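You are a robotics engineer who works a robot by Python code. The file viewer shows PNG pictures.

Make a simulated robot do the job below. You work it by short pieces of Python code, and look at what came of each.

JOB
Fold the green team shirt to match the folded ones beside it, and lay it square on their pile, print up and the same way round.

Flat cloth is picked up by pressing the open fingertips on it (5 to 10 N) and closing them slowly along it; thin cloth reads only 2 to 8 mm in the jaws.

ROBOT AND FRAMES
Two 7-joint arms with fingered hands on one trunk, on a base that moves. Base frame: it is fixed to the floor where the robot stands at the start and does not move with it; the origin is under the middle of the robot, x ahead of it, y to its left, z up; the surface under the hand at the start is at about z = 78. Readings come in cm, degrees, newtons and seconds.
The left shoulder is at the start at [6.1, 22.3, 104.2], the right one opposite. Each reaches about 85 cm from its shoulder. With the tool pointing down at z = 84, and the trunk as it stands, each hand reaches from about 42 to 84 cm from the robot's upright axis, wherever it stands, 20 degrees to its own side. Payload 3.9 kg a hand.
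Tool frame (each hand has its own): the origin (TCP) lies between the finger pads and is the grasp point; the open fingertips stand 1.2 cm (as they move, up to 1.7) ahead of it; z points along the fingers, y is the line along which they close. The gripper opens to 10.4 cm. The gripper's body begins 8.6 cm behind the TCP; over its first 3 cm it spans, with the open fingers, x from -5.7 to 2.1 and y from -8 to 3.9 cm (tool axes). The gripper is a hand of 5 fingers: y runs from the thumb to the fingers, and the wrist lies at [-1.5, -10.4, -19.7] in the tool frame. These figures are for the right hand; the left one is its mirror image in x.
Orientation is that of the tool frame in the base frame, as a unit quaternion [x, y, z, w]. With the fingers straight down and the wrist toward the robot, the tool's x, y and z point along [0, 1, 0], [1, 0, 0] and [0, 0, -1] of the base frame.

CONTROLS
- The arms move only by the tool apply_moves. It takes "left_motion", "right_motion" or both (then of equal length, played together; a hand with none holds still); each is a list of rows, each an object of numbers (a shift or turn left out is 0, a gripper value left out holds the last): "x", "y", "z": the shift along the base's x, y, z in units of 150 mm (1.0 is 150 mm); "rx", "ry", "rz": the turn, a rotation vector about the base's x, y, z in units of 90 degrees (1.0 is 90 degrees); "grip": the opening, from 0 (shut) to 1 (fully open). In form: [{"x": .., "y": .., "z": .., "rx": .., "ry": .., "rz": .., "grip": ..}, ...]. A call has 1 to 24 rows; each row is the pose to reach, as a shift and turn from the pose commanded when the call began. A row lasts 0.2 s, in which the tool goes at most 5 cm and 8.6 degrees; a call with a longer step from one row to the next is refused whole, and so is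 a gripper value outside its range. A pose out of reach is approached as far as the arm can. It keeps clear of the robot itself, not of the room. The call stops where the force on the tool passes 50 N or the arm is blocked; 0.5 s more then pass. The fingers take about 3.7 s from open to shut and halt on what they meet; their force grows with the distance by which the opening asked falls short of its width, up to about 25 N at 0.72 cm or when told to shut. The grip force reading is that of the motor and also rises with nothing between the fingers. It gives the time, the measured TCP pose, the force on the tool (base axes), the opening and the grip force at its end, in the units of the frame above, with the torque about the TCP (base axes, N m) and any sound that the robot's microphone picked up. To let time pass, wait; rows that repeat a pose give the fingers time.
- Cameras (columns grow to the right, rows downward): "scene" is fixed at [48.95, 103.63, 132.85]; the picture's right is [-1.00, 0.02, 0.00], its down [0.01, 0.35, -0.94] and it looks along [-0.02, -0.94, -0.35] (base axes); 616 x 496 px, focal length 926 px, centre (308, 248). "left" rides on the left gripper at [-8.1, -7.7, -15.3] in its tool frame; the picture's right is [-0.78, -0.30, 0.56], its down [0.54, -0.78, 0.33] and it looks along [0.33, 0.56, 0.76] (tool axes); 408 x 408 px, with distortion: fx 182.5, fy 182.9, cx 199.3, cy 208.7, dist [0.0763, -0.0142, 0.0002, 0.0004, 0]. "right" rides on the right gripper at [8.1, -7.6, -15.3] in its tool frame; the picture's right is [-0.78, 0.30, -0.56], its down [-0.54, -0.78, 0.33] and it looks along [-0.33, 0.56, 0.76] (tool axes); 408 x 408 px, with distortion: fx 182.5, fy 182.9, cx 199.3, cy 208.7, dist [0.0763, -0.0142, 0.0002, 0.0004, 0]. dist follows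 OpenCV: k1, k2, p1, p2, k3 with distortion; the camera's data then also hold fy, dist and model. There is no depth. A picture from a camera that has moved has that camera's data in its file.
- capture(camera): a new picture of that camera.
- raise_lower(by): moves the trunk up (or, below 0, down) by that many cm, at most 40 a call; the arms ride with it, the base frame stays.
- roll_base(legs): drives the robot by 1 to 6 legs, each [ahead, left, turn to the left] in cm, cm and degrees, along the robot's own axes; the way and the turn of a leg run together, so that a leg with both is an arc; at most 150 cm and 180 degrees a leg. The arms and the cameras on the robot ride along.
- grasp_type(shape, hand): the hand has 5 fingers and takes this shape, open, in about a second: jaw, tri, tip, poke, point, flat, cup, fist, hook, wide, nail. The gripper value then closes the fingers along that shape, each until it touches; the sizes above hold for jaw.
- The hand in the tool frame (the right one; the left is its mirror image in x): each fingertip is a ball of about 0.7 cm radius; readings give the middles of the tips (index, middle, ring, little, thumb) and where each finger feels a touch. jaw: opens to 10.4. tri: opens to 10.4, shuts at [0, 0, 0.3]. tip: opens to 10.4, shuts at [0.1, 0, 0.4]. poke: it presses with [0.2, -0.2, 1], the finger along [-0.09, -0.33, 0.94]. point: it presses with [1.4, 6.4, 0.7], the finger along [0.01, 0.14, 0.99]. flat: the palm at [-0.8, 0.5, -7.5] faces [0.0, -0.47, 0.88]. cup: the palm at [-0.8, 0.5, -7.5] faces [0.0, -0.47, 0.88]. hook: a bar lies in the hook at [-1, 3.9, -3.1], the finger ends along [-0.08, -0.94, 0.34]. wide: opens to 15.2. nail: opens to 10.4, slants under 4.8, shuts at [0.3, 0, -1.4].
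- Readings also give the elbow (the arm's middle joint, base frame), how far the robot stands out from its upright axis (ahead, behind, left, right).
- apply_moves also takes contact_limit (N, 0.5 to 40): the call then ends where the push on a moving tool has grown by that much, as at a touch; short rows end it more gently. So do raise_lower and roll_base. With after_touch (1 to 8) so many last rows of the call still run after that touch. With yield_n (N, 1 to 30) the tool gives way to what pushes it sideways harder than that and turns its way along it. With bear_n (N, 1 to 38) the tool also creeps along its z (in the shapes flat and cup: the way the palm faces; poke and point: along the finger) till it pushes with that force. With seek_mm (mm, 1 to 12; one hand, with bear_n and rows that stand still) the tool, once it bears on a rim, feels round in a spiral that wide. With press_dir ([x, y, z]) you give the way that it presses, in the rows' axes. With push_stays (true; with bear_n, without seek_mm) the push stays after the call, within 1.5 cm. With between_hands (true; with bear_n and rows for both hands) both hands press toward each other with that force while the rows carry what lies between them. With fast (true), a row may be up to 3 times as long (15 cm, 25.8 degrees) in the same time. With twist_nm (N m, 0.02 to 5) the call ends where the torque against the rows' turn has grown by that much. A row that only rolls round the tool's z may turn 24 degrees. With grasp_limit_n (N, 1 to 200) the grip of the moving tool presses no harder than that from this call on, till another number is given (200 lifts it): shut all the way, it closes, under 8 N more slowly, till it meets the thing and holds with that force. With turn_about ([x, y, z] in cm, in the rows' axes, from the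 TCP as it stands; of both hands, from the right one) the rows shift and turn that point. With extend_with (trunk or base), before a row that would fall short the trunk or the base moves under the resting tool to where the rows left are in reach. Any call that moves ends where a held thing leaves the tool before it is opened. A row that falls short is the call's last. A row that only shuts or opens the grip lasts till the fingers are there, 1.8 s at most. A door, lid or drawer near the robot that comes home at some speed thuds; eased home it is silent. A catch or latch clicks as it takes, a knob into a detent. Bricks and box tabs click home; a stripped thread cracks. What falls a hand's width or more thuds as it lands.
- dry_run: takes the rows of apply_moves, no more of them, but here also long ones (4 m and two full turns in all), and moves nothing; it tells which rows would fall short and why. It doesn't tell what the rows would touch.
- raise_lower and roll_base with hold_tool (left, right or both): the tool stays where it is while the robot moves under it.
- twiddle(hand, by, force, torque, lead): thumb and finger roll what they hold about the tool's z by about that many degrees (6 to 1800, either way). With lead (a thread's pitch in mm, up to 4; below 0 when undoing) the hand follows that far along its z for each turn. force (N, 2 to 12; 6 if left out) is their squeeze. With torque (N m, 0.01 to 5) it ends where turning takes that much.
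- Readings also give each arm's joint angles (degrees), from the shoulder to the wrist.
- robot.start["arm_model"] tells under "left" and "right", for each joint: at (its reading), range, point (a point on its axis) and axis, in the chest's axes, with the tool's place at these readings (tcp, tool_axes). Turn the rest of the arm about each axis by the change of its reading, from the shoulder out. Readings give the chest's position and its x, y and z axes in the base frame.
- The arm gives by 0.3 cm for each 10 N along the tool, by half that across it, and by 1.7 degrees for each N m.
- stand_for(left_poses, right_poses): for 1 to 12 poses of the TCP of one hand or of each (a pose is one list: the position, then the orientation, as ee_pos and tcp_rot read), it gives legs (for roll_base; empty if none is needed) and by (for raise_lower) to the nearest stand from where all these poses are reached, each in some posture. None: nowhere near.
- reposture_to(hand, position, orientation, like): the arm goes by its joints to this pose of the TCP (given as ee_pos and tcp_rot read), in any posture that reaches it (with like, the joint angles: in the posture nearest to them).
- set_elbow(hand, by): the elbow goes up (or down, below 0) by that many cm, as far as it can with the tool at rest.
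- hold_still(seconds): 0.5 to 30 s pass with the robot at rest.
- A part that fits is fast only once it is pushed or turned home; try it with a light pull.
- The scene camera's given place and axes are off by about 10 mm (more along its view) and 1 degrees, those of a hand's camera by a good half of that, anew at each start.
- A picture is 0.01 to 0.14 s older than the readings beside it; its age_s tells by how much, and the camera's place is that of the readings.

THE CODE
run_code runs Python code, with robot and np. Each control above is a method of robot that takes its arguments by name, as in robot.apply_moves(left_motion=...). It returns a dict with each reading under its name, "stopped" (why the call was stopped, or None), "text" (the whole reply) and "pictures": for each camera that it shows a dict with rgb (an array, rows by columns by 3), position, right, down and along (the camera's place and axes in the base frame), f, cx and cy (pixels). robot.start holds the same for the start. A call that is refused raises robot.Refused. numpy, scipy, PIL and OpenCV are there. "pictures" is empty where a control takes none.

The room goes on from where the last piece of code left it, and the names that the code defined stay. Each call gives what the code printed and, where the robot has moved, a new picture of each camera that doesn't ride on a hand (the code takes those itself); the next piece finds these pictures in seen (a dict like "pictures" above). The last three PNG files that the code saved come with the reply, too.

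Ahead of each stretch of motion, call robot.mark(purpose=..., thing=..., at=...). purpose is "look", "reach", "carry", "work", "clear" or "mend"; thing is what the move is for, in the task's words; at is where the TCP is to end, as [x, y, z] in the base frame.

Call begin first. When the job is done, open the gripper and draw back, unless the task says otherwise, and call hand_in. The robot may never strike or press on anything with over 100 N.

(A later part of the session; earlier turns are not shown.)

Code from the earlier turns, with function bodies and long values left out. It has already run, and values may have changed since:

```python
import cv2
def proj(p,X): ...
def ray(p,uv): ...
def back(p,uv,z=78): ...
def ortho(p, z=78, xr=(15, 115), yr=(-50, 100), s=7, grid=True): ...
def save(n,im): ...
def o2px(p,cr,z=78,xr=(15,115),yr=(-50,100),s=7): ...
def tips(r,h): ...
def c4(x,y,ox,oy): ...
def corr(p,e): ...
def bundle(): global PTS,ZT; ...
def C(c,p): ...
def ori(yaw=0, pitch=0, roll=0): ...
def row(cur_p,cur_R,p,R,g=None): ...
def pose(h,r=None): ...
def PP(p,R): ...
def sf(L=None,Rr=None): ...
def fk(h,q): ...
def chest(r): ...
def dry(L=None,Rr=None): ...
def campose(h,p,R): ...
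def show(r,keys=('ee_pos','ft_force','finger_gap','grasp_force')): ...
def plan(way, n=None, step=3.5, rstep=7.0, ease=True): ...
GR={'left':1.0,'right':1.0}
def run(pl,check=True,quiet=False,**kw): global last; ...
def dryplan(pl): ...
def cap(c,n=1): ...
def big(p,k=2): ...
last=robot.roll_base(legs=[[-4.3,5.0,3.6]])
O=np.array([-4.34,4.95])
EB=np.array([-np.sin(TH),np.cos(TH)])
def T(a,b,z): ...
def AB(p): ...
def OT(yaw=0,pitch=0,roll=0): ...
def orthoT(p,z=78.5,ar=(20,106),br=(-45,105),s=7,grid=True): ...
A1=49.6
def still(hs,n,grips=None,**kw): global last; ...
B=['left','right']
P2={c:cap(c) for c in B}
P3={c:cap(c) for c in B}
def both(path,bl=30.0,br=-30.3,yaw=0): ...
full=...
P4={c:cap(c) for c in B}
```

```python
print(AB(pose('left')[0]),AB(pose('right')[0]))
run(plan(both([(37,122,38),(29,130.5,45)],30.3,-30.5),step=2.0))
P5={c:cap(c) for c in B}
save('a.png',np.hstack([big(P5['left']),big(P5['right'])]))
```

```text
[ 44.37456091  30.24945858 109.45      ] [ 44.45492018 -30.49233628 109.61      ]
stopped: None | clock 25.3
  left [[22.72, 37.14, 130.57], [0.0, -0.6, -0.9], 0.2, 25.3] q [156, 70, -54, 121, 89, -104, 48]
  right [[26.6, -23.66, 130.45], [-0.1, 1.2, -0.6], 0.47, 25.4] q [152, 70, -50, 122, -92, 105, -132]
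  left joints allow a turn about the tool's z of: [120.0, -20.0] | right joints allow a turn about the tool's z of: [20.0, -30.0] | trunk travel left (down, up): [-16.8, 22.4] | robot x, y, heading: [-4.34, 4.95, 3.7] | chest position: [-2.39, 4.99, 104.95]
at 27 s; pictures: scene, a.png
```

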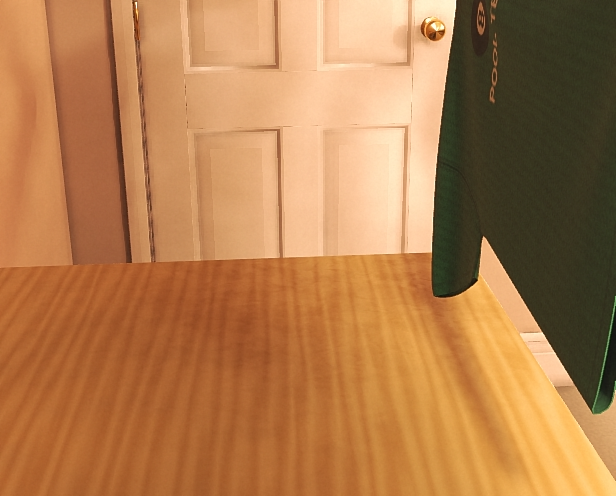

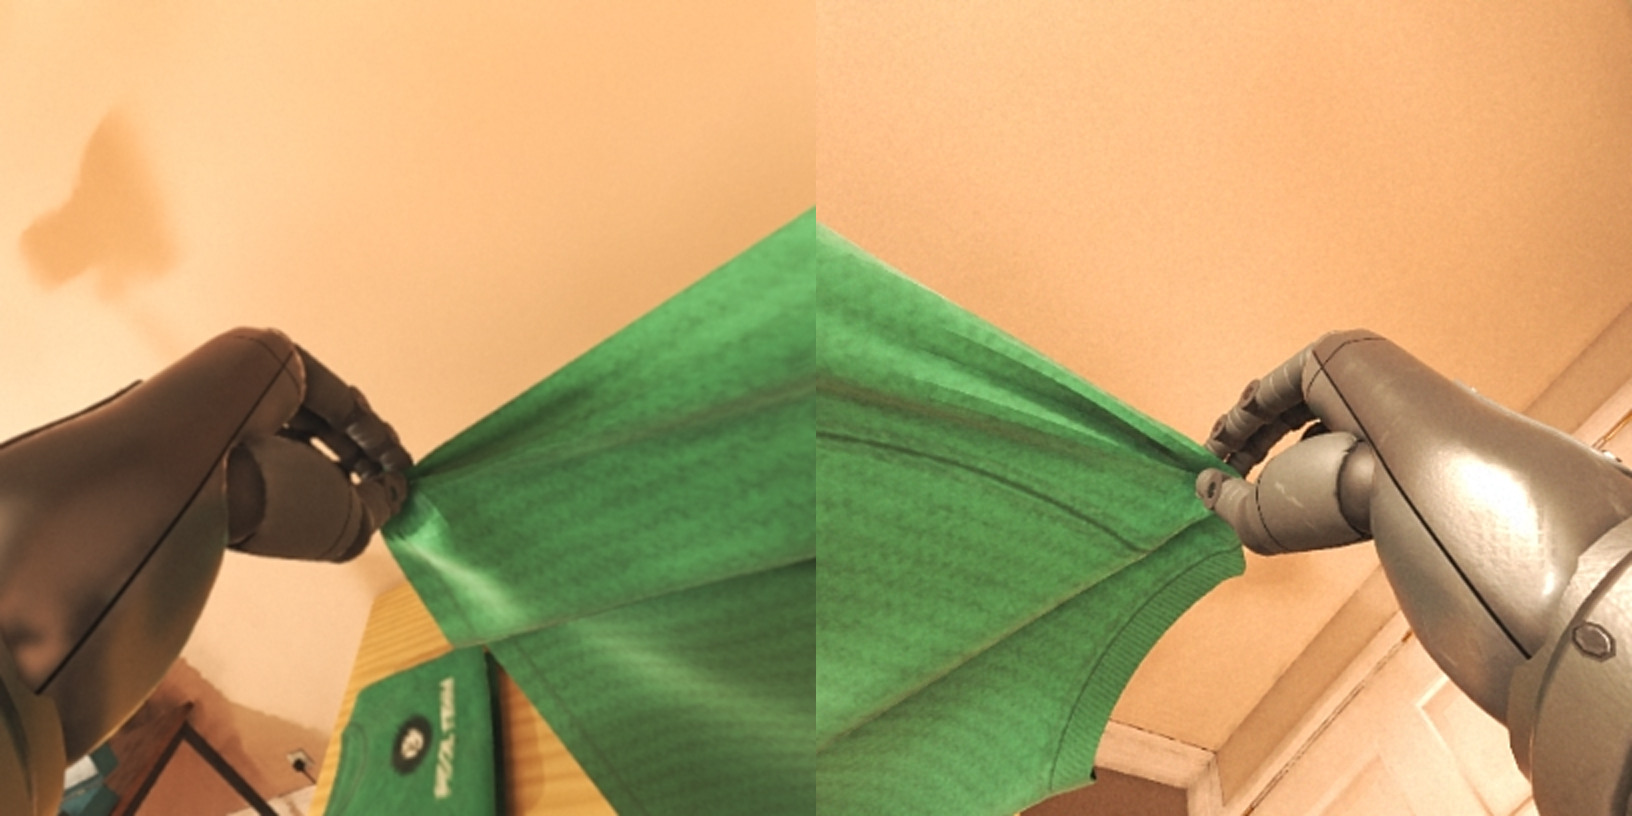

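```python
ps=C('scene',cap('scene',3))
def at_b(p,uv,b):
    d=ray(p,uv)[0]; o=p['position']; t=(b-(o[:2]-O)@EB)/(d[:2]@EB); return AB(o+t*d)
print('tip',at_b(ps,(436,296),-19.5),'inner',at_b(ps,(478,281),-6.3),'armpit',at_b(ps,(483,238),-8),'hem',at_b(ps,(597,413),33))
save('a.png',cv2.resize(ps['rgb'][0:430,400:616],None,fx=2.5,fy=2.5,interpolation=cv2.INTER_CUBIC))
lay=[(29.8,127,44),(34,122.5,41),(42,115,35),(55,102,25),(67,91,15),(75.5,84,8),(81,80.3,6)]
dryplan(plan(both(lay,30.3,-30.5),step=2.0))
```

```text
tip [ 33.88242418 -19.5         81.57344981] inner [31.78016067 -6.3        89.24288141] armpit [31.02608058 -8.         94.12527788] hem [32.3119001  33.         94.39643447]
43 rows: left hand would fall short: row 24 (row 24: the arm is stretched; short by 0.4 cm and 0.0 degrees; the last pose is in reach with the trunk moved by -10.0 cm; with extend_with the robot looks for a place from which the rows are in reach)
right hand would fall short: row 24 (row 24: joint 7 at its end (1 is at the shoulder); short by 1.2 cm and 0.0 degrees; the last pose is in reach with the trunk moved by -10.0 cm; with extend_with the robot looks for a place from which the rows are in reach)
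at 27 s; pictures: scene, a.png
```

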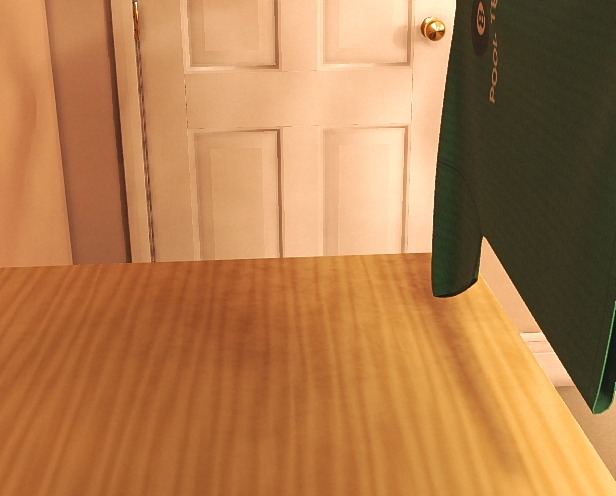

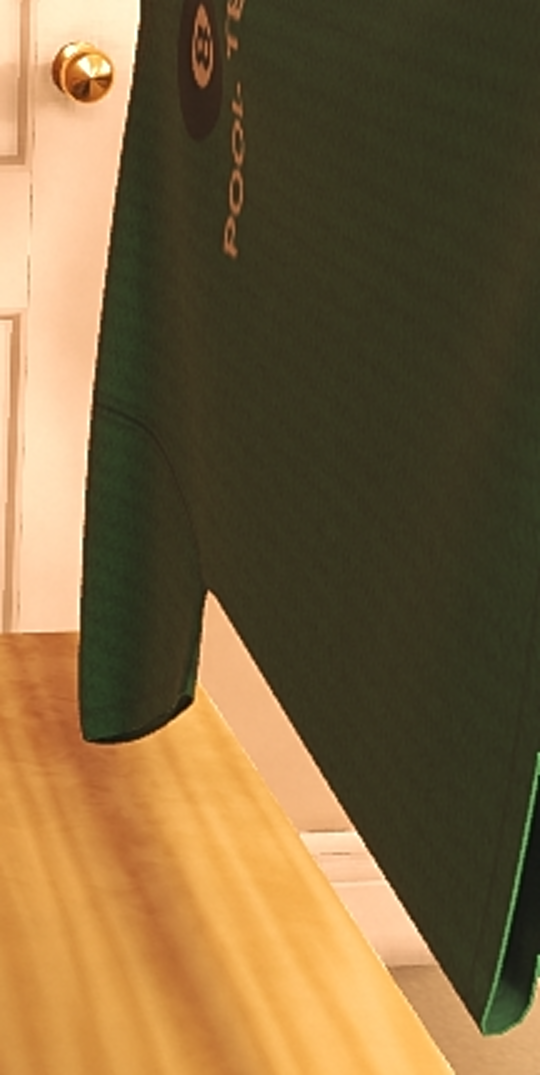

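```python
lay=[(26.8,127,46),(32,124,42),(41,115.5,35),(54,102.5,25),(67,91,16),(75.5,84,12),(81,80.3,11)]
pl_=plan(both(lay,30.3,-30.5),step=2.0); dryplan(pl_)
robot.mark(purpose='work',thing='green team shirt',at=T(81,30.3,80.3).tolist())
run(plan(both(lay[:4],30.3,-30.5),step=2.0))
```

```text
44 rows: every row is in reach
stopped: None | clock 32.6
  left [[47.55, 38.65, 102.5], [0.0, -0.6, -0.5], 0.2, 25.3] q [111, 74, -78, 123, 56, -67, 55]
  right [[51.43, -21.96, 102.52], [-0.3, 0.8, -0.3], 0.47, 25.2] q [110, 74, -78, 123, -124, 67, -125]
  left joints allow a turn about the tool's z of: [210.0, -120.0] | right joints allow a turn about the tool's z of: [320.0, -30.0] | trunk travel left (down, up): [-16.8, 22.4] | robot x, y, heading: [-4.34, 4.95, 3.7] | chest position: [-2.26, 5.0, 104.98]
at 33 s; pictures: scene
```

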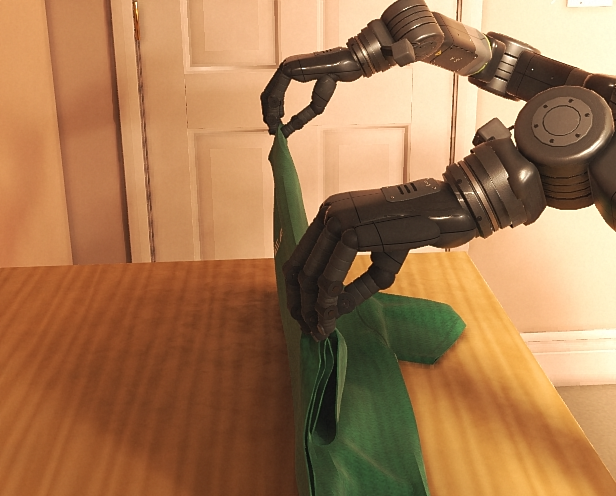

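```python
run(plan(both([(58.5,99,22),(68,90.5,16),(76,83.7,12),(81,80.2,11)],30.3,-30.5),step=1.8))
P6={c:cap(c) for c in B}
save('a.png',np.hstack([big(P6['left']),big(P6['right'])]))
save('b.png',orthoT(C('scene',cap('scene',2)),ar=(20,100),br=(-45,30),s=10))
```

```text
stopped: None | clock 39.4
  left [[74.53, 40.43, 80.18], [0.0, -0.5, 0.1], 0.2, 25.1] q [92, 24, -83, 31, 74, -38, 11]
  right [[78.5, -20.29, 80.22], [-0.2, 0.5, 0.3], 0.47, 24.7] q [93, 23, -84, 30, -105, 38, -168]
  left joints allow a turn about the tool's z of: [0.0, -40.0] | right joints allow a turn about the tool's z of: [40.0, 0.0] | trunk travel left (down, up): [-16.8, 22.4] | robot x, y, heading: [-4.34, 4.95, 3.7] | chest position: [-1.95, 5.01, 104.94]
at 39 s; pictures: scene, a.png, b.png
```

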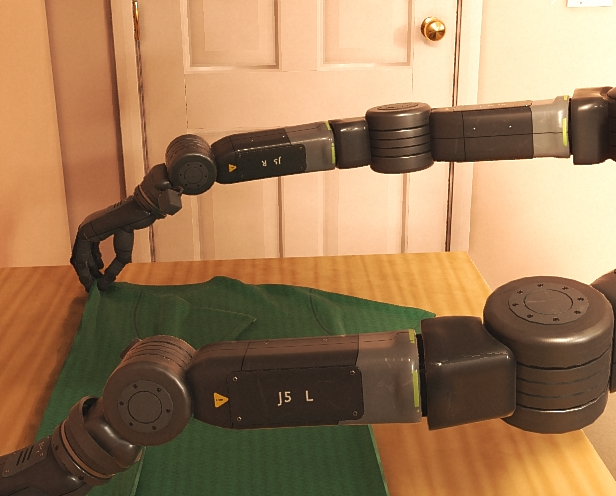

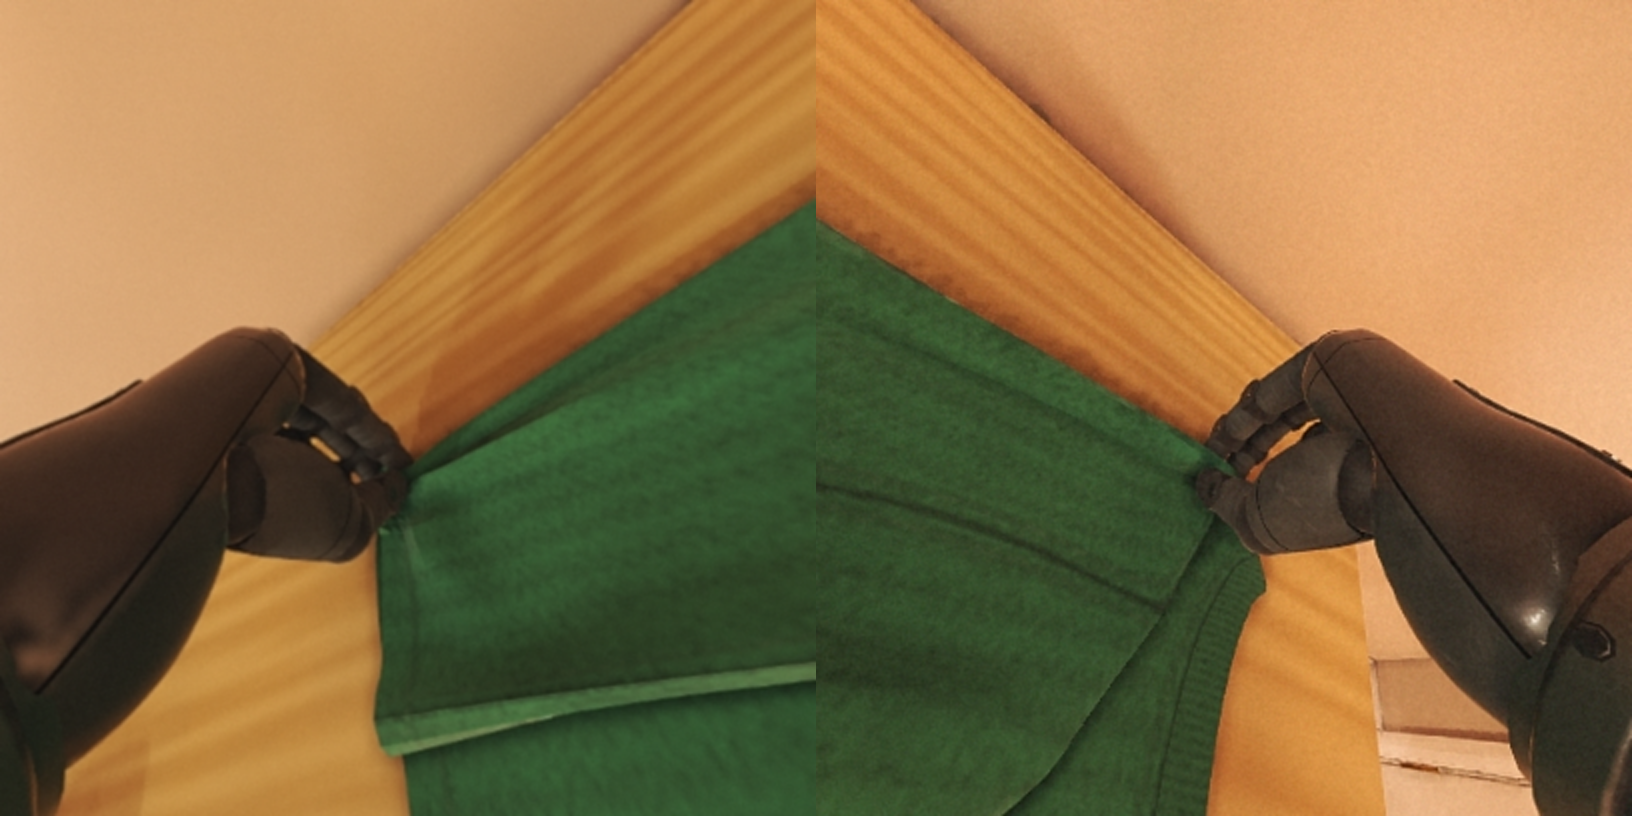

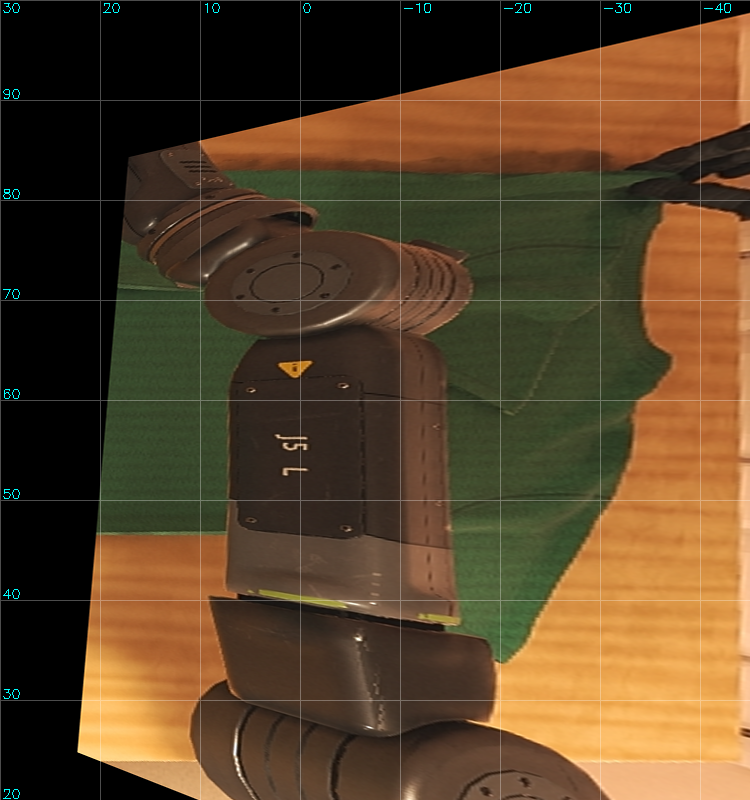

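```python
robot.mark(purpose='clear',thing='green team shirt',at=T(66,30,96).tolist())
pl_={h:[(T(81,b,80.2+dz),OT(0,11),g) for dz,g in zip([0,0,0.1,0.3,0.5,0.8,1.3,2.2,3.5],[0.06,0.12,0.18,0.24,0.3,0.35,0.4,0.42,0.45])] for h,b in[('left',30.3),('right',-30.5)]}
run(pl_)
P7={c:cap(c) for c in B}
save('a.png',np.hstack([big(P7['left']),big(P7['right'])]))
```

```text
stopped: None | clock 42.0
  left [[74.53, 40.38, 83.62], [-0.1, 0.0, -0.3], 4.67, 0.0] q [95, 25, -82, 33, 74, -42, 12]
  right [[78.4, -20.27, 83.72], [0.4, 0.1, 0.0], 4.53, 0.0] q [96, 25, -84, 34, -105, 42, -167]
  left joints allow a turn about the tool's z of: [10.0, -40.0] | right joints allow a turn about the tool's z of: [40.0, 0.0] | trunk travel left (down, up): [-16.8, 22.4] | robot x, y, heading: [-4.34, 4.95, 3.7] | chest position: [-1.95, 5.0, 104.93]
at 42 s; pictures: scene, a.png
```

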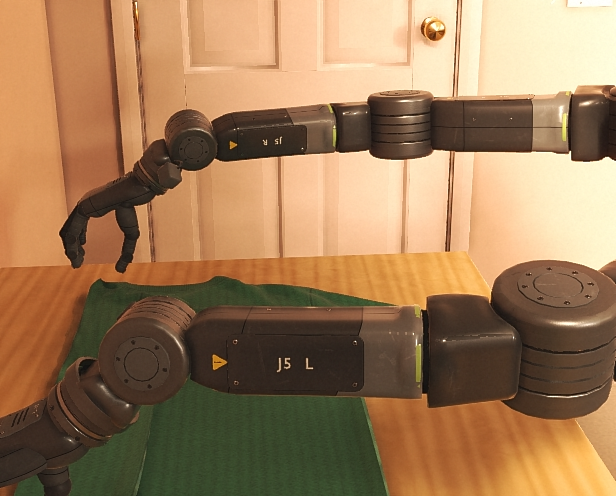

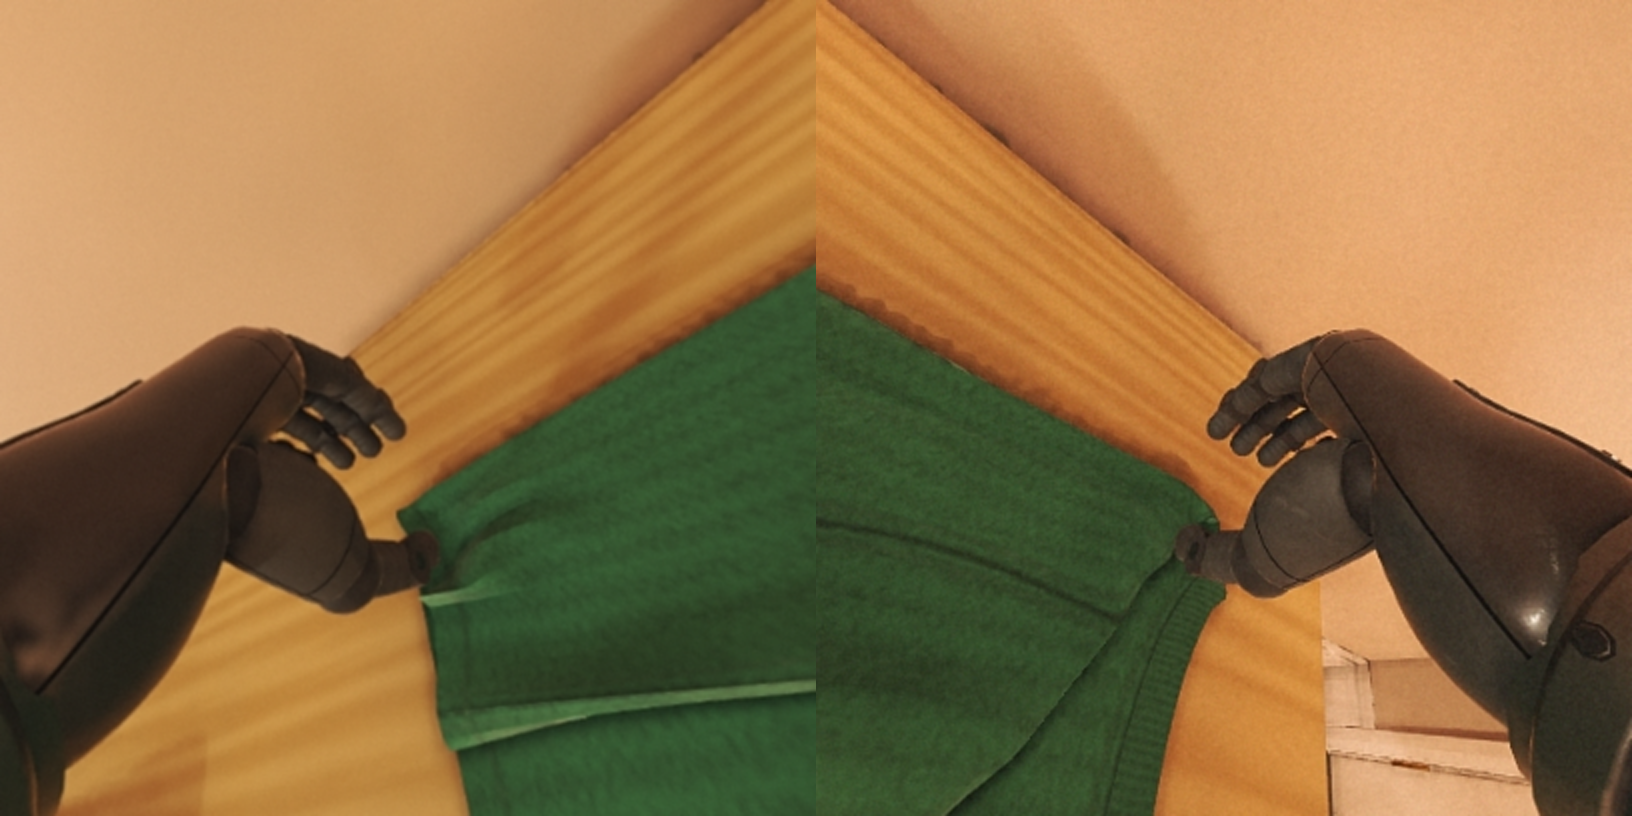

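```python
robot.mark(purpose='reach',thing='green team shirt',at=T(49,30,80).tolist())
run(plan({'left':[(T(74,30.3,92),OT(0,6),0.45),(T(54,30,100),OT(0,0),0.45)],'right':[(T(73,-30,92),OT(0,6),0.45),(T(48,-25,100),OT(0,0),0.45)]}))
P8={c:cap(c,3) for c in B+['scene']}
kw=dict(z=78.5,ar=(25,95),br=(-45,45),s=11)
for c in P8: save(f'o_{c}.png',orthoT(C(c,P8[c]),**kw))
```

```text
stopped: None | clock 45.9
  left [[47.62, 38.44, 100.04], [-0.1, 0.0, -0.3], 4.7, 0.2] q [118, 62, -84, 105, 78, -82, 43]
  right [[45.25, -16.9, 100.03], [0.3, 0.1, -0.3], 4.53, 0.2] q [120, 63, -82, 119, -100, 87, -124]
  left joints allow a turn about the tool's z of: [120.0, -140.0] | right joints allow a turn about the tool's z of: [320.0, -30.0] | trunk travel left (down, up): [-16.8, 22.4] | robot x, y, heading: [-4.34, 4.95, 3.7] | chest position: [-2.17, 5.01, 104.92]
at 46 s; pictures: scene, o_left.png, o_right.png, o_scene.png
```

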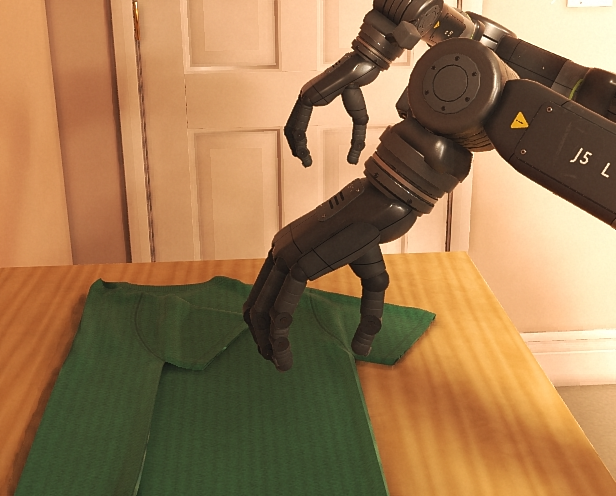

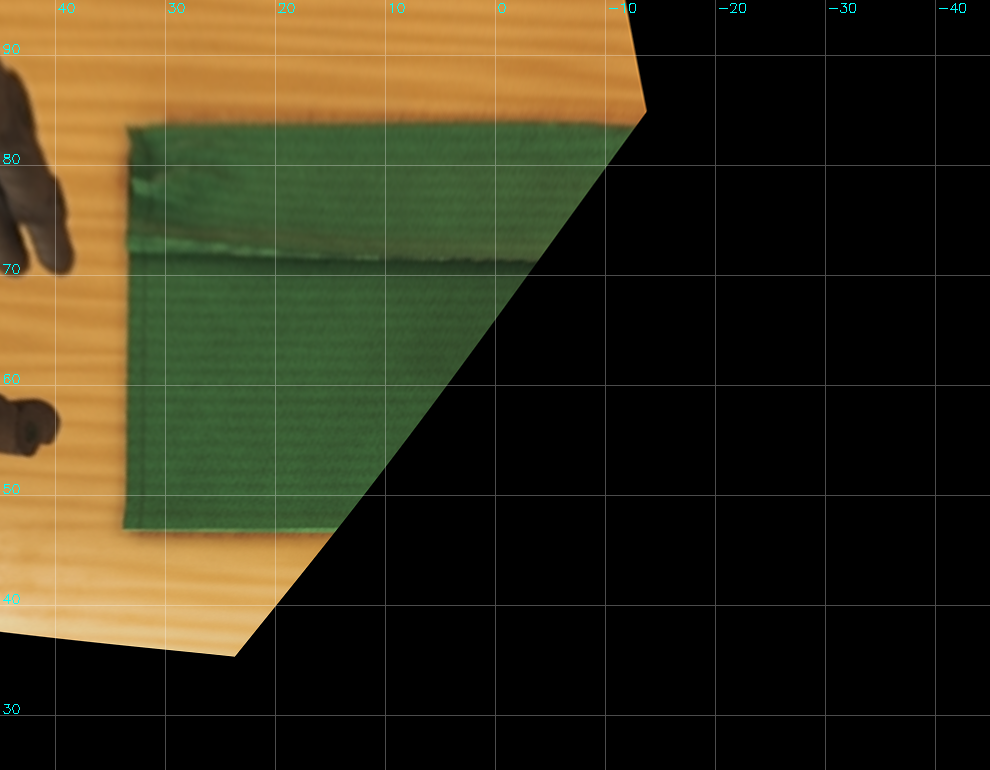

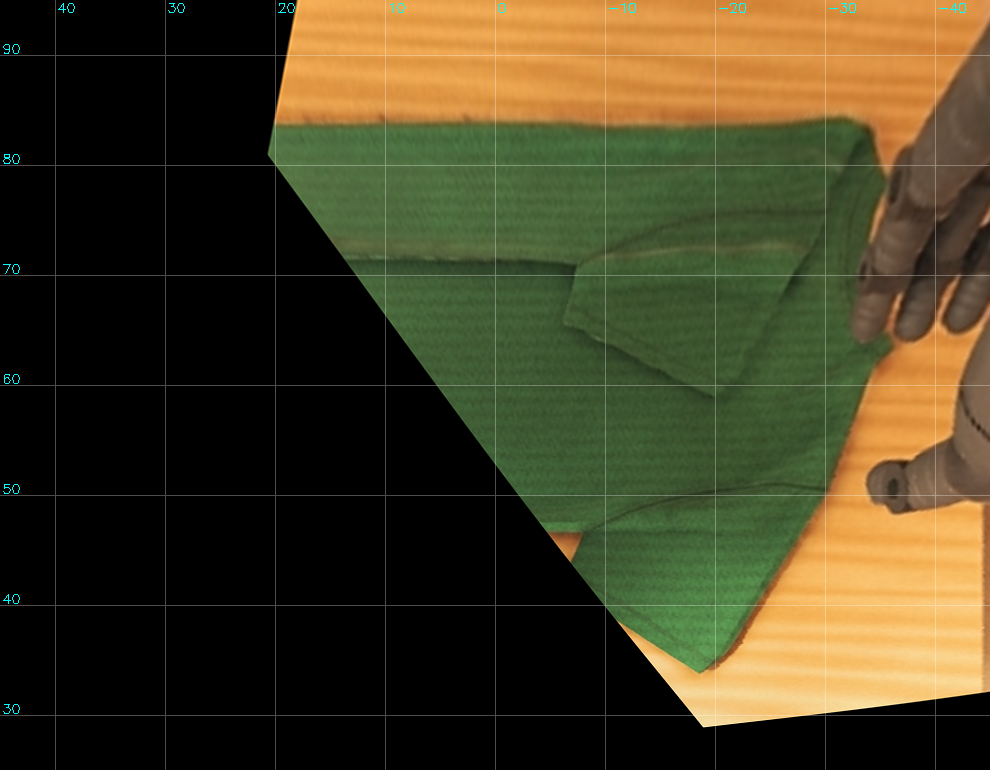

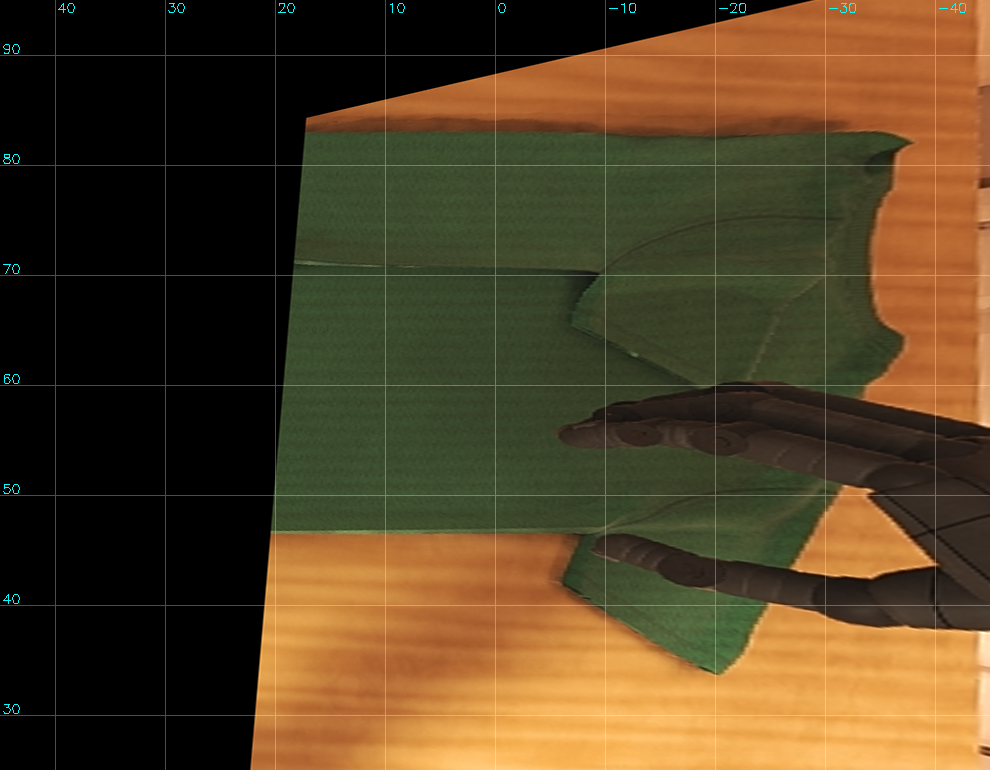

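```python
def arc(a0,a1,h,z0=79.4,z1=80.6,n=6):
    return [((a0+a1)/2-(a1-a0)/2*np.cos(t), z0+(z1-z0)*t/np.pi+h*np.sin(t)) for t in np.linspace(0,np.pi,n+1)[1:]]
wl=[(T(49.4,30.3,86),OT()),(T(49.4,30.3,79.3),OT())]+[(T(a,30.3,z),OT(0,-20*(i+1)/6)) for i,(a,z) in enumerate(arc(51,59.5,3.5))]
for yaw in [0,15,30]:
    wr=[(T(39,-18,86),OT(yaw)),(T(38.4,-17.5,79.3),OT(yaw))]+[(T(a,-17.5,z),OT(yaw,-10*(i+1)/6)) for i,(a,z) in enumerate(arc(40,70,12))]
    print(yaw); dry(wl,wr)
```

```text
0
right hand would fall short: row 1, 2 (row 1: joint 4 at its end (1 is at the shoulder); short by 1.2 cm and 0.0 degrees; another posture of the arm reaches the last pose; with extend_with the robot looks for a place from which the rows are in reach)
15
right hand would fall short: row 2 (row 2: joint 4 at its end (1 is at the shoulder); short by 6.8 cm and 0.0 degrees; another posture of the arm reaches the last pose; with extend_with the robot looks for a place from which the rows are in reach)
30
right hand would fall short: row 7, 8 (row 7: joint 7 at its end (1 is at the shoulder); short by 3.2 cm and 1.0 degrees; another posture of the arm reaches the last pose; with extend_with the robot looks for a place from which the rows are in reach)
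at 46 s; pictures: scene
```

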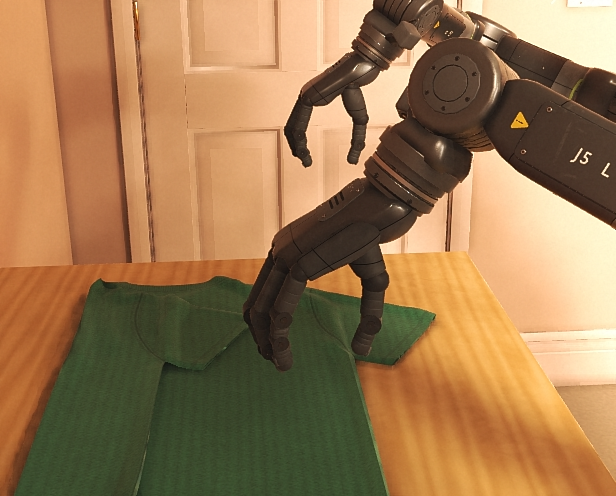

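```python
wl=[(T(49.4,30.3,86),OT()),(T(49.4,30.3,79.3),OT())]+[(T(a,30.3,z),OT(0,-20*(i+1)/6)) for i,(a,z) in enumerate(arc(51,59.5,3.5))]
for yaw in [25,30,35]:
    wr=[(T(39.5,-19,87),OT(yaw)),(T(38.2,-17.7,79.2),OT(yaw))]+[(T(a,-16.7,z),OT(yaw-2*yaw*(i+1)/6,-8*(i+1)/6)) for i,(a,z) in enumerate(arc(40,70.5,12))]
    print(yaw); dry(wl,wr)
    dryplan(plan({'left':[w+(None,) for w in wl],'right':[w+(None,) for w in wr]}))
save('a.png',np.hstack([big(P8['left']),big(P8['right'])]))
```

```text
25
every row is in reach
23 rows: every row is in reach
30
every row is in reach
23 rows: every row is in reach
35
every row is in reach
23 rows: every row is in reach
at 46 s; pictures: scene, a.png
```

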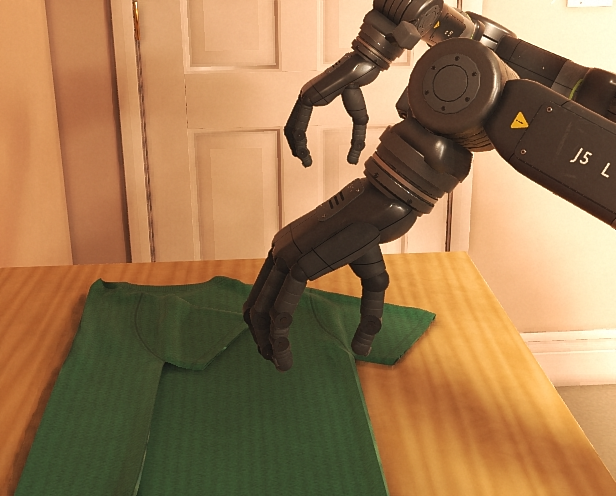

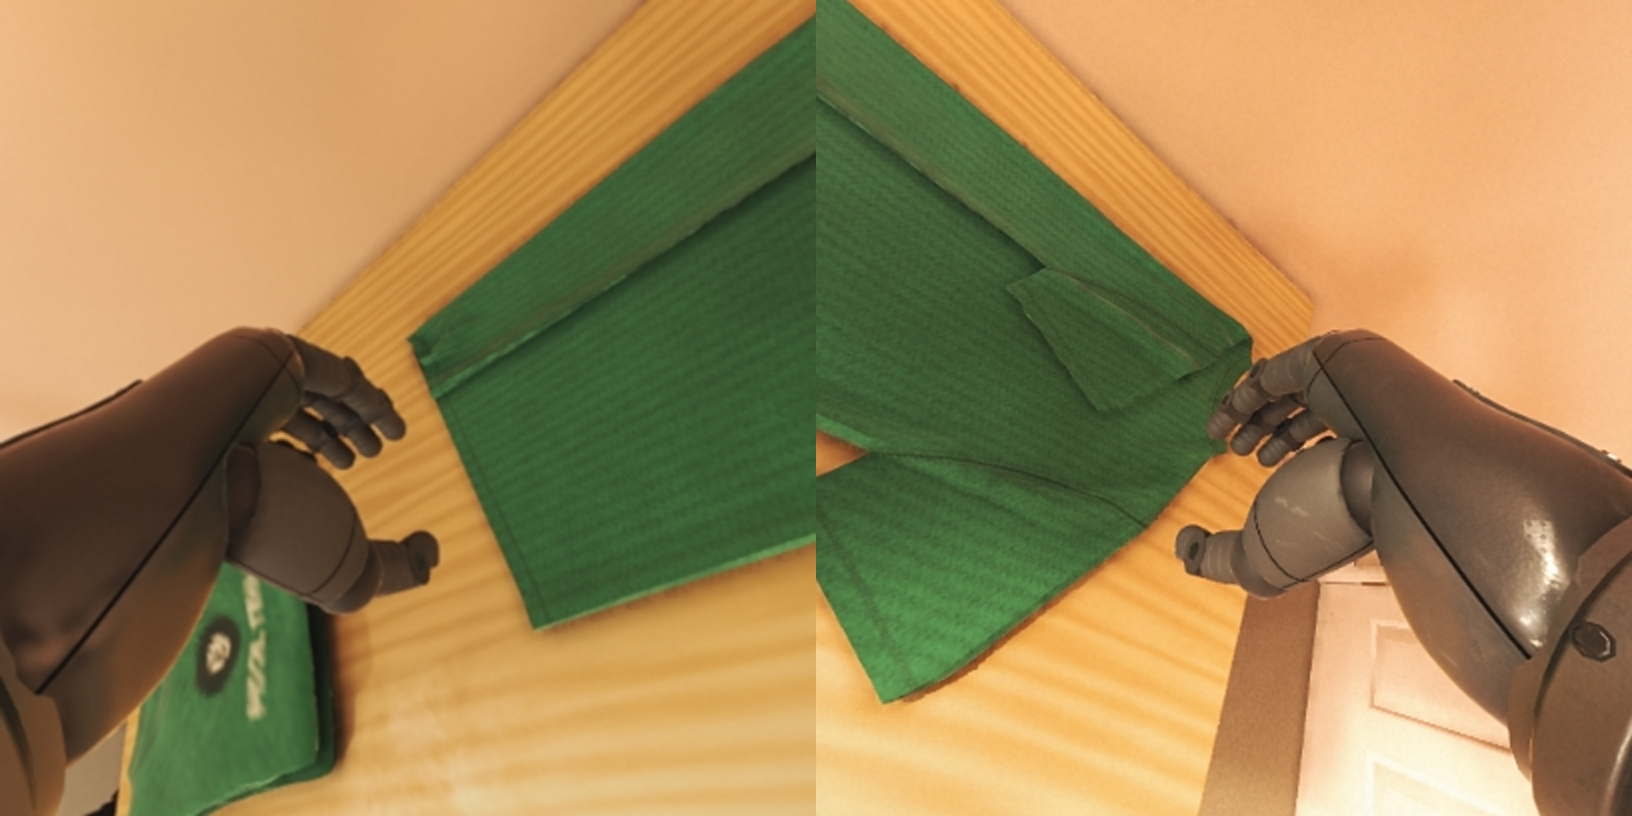

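```python
robot.mark(purpose='reach',thing='green team shirt',at=T(48.8,30.4,79.3).tolist())
run(plan({'left':[(T(49.2,30.4,86),OT(),0.38),(T(48.8,30.4,80.0),OT(),0.37)],'right':[(T(39.3,-18.6,87),OT(25),0.4),(T(38.0,-17.9,80.0),OT(25),0.4)]}))
still(B,5,bear_n=7)
P9={c:cap(c) for c in B}
save('a.png',np.hstack([big(P9['left']),big(P9['right'])]))
for h in B: print(AB(tips(last,h)).round(1))
```

```text
stopped: None | clock 47.9
  left [[42.32, 38.39, 80.0], [0.0, -0.1, -0.2], 3.9, 0.1] q [97, 74, -95, 122, 54, -61, 59]
  right [[34.71, -10.42, 79.95], [0.2, -0.1, 0.2], 4.2, 0.0] q [94, 69, -95, 144, -132, 63, -121]
  left joints allow a turn about the tool's z of: [210.0, -120.0] | right joints allow a turn about the tool's z of: [0.0, -30.0] | trunk travel left (down, up): [-16.8, 22.4] | robot x, y, heading: [-4.34, 4.95, 3.7] | chest position: [-2.24, 5.01, 104.94]
stopped: None | clock 49.4
  left [[42.4, 38.4, 79.33], [-0.6, 0.2, 6.6], 3.98, 0.0] q [96, 74, -96, 122, 52, -60, 60]
  right [[34.67, -10.38, 79.32], [0.5, -0.1, 8.7], 4.22, 0.0] q [93, 69, -96, 143, -134, 63, -120]
  left_mean force: [-0.03, 0.15, 3.14] | right_mean force: [0.09, -0.2, 4.12] | left joints allow a turn about the tool's z of: [210.0, -120.0] | right joints allow a turn about the tool's z of: [0.0, -30.0] | trunk travel left (down, up): [-16.8, 22.4] | robot x, y, heading: [-4.34, 4.95, 3.7] | chest position: [-2.38, 5.01, 104.95]
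[[51.4 29.8 79. ]
 [51.4 31.4 79. ]
 [51.5 33.  79.4]
 [51.7 34.7 80.5]
 [46.1 30.4 79. ]]
[[ 40.2 -16.1  79. ]
 [ 41.  -17.7  78.9]
 [ 41.7 -19.   79.3]
 [ 42.5 -20.3  80.6]
 [ 35.3 -19.   79.1]]
at 49 s; pictures: scene, a.png
```

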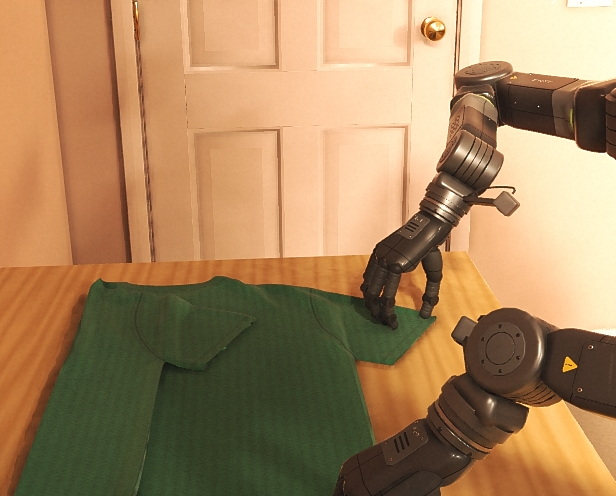

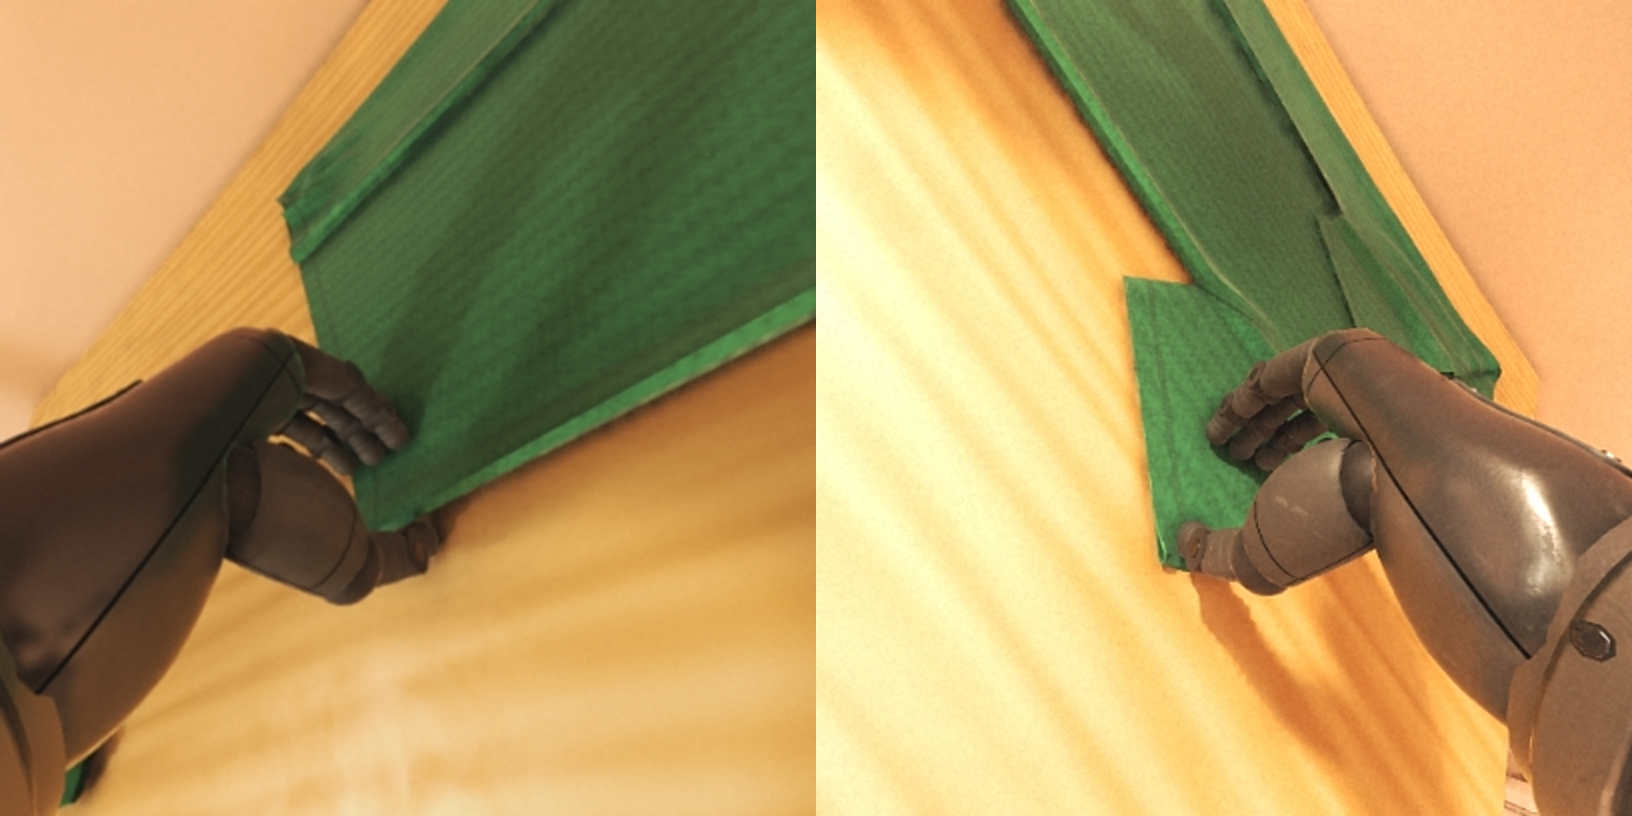

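```python
def pinch(hs,shift,n=9,bear=7,pre=0,**kw):
    global last
    args={}
    for h in hs:
        ax=pose(h)[1].apply([0,1,0]); ax[2]=0; ax/=np.linalg.norm(ax); rows=[dict(x=0.0,grip=GR[h])]*pre
        for i in range(1,n+2):
            f=min(i/n,1); d=ax*shift[h]*f/15
            rows.append(dict(x=float(d[0]),y=float(d[1]),grip=float(GR[h]*(1-f))))
        args[h+'_motion']=rows; GR[h]=0.0
    last=robot.apply_moves(**args,bear_n=bear,**kw); show(last)
robot.mark(purpose='work',thing='green team shirt',at=T(50.4,30.4,79.3).tolist())
pinch(B,{'left':1.6,'right':1.6})
P10={c:cap(c) for c in B}
save('a.png',np.hstack([big(P10['left']),big(P10['right'])]))
for h in B: print(AB(tips(last,h)).round(1))
```

```text
stopped: None | clock 52.0
  left [[43.91, 38.45, 79.35], [-0.8, 1.8, 8.7], 0.68, 24.7] q [96, 72, -95, 119, 53, -59, 58]
  right [[35.94, -9.67, 79.23], [-1.7, 0.3, 7.8], 0.65, 25.3] q [92, 66, -95, 141, -133, 62, -121]
  left joints allow a turn about the tool's z of: [210.0, -120.0] | right joints allow a turn about the tool's z of: [320.0, -30.0] | trunk travel left (down, up): [-16.8, 22.4] | robot x, y, heading: [-4.34, 4.95, 3.7] | chest position: [-2.43, 4.98, 104.95]
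[[51.5 29.6 78.9]
 [51.3 31.3 79. ]
 [50.9 33.  79.3]
 [51.2 34.6 80.6]
 [50.1 30.  79.3]]
[[ 39.9 -16.2  78.9]
 [ 40.4 -17.8  79.1]
 [ 40.8 -19.4  79.1]
 [ 41.7 -20.8  80.5]
 [ 39.1 -17.1  79.4]]
at 53 s; pictures: scene, a.png
```

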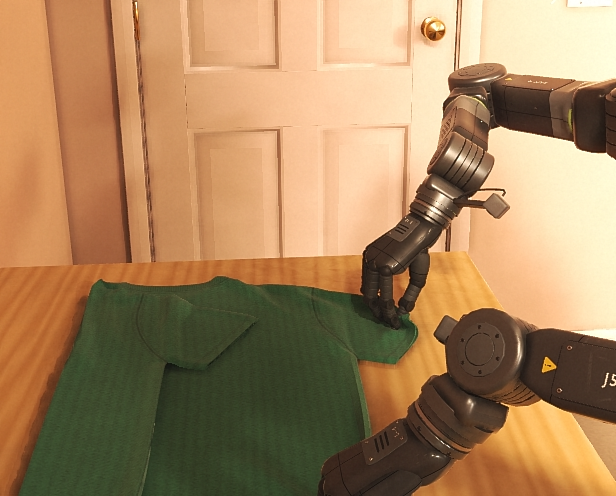

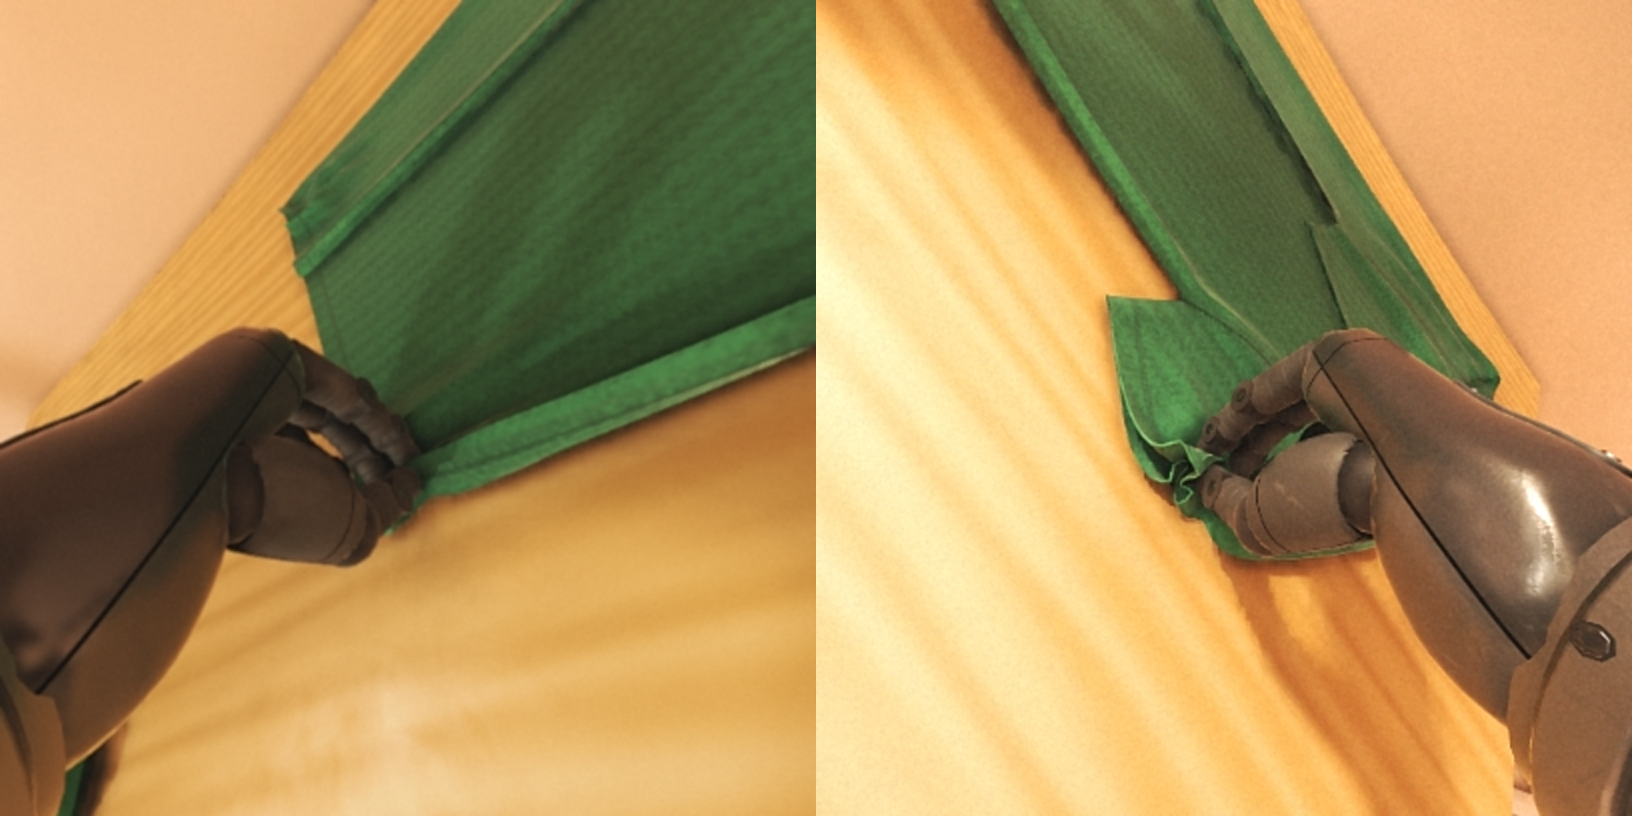

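```python
print(AB(pose('left')[0]),AB(pose('right')[0]))
al=arc(50.4,59.0,3.6,z0=79.5,z1=81.3); ar_=arc(39.3,69.5,12,z0=79.5,z1=82.5)
wl=[(T(a,30.4,z),OT(0,-20*(i+1)/6)) for i,(a,z) in enumerate(al)]
wr=[(T(a,-17.2,z),OT(25-50*(i+1)/6,-8*(i+1)/6)) for i,(a,z) in enumerate(ar_)]
robot.mark(purpose='work',thing='green team shirt',at=T(70,-17.2,81).tolist())
run(plan({'left':wl,'right':wr},step=2.0))
P11={c:cap(c,2) for c in B+['scene']}
save('a.png',np.hstack([big(P11['left']),big(P11['right'])]))
kw=dict(z=78.7,ar=(40,95),br=(-45,45),s=11)
save('b.png',np.vstack([orthoT(C(c,P11[c]),**kw) for c in['scene','left']]))
```

```text
[50.31126091 30.31648934 79.35      ] [ 39.25257876 -17.18888772  79.23      ]
stopped: None | clock 60.8
  left [[52.63, 39.19, 80.74], [0.0, -0.4, -0.2], 0.55, 24.9] q [100, 49, -92, 80, 82, -74, 32]
  right [[66.3, -7.75, 82.07], [0.2, -0.1, -0.1], 0.38, 25.3] q [100, 22, -91, 61, -117, 77, -113]
  left joints allow a turn about the tool's z of: [80.0, -110.0] | right joints allow a turn about the tool's z of: [40.0, -40.0] | trunk travel left (down, up): [-16.8, 22.4] | robot x, y, heading: [-4.34, 4.95, 3.7] | chest position: [-1.98, 5.1, 104.83]
at 61 s; pictures: scene, a.png, b.png
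```

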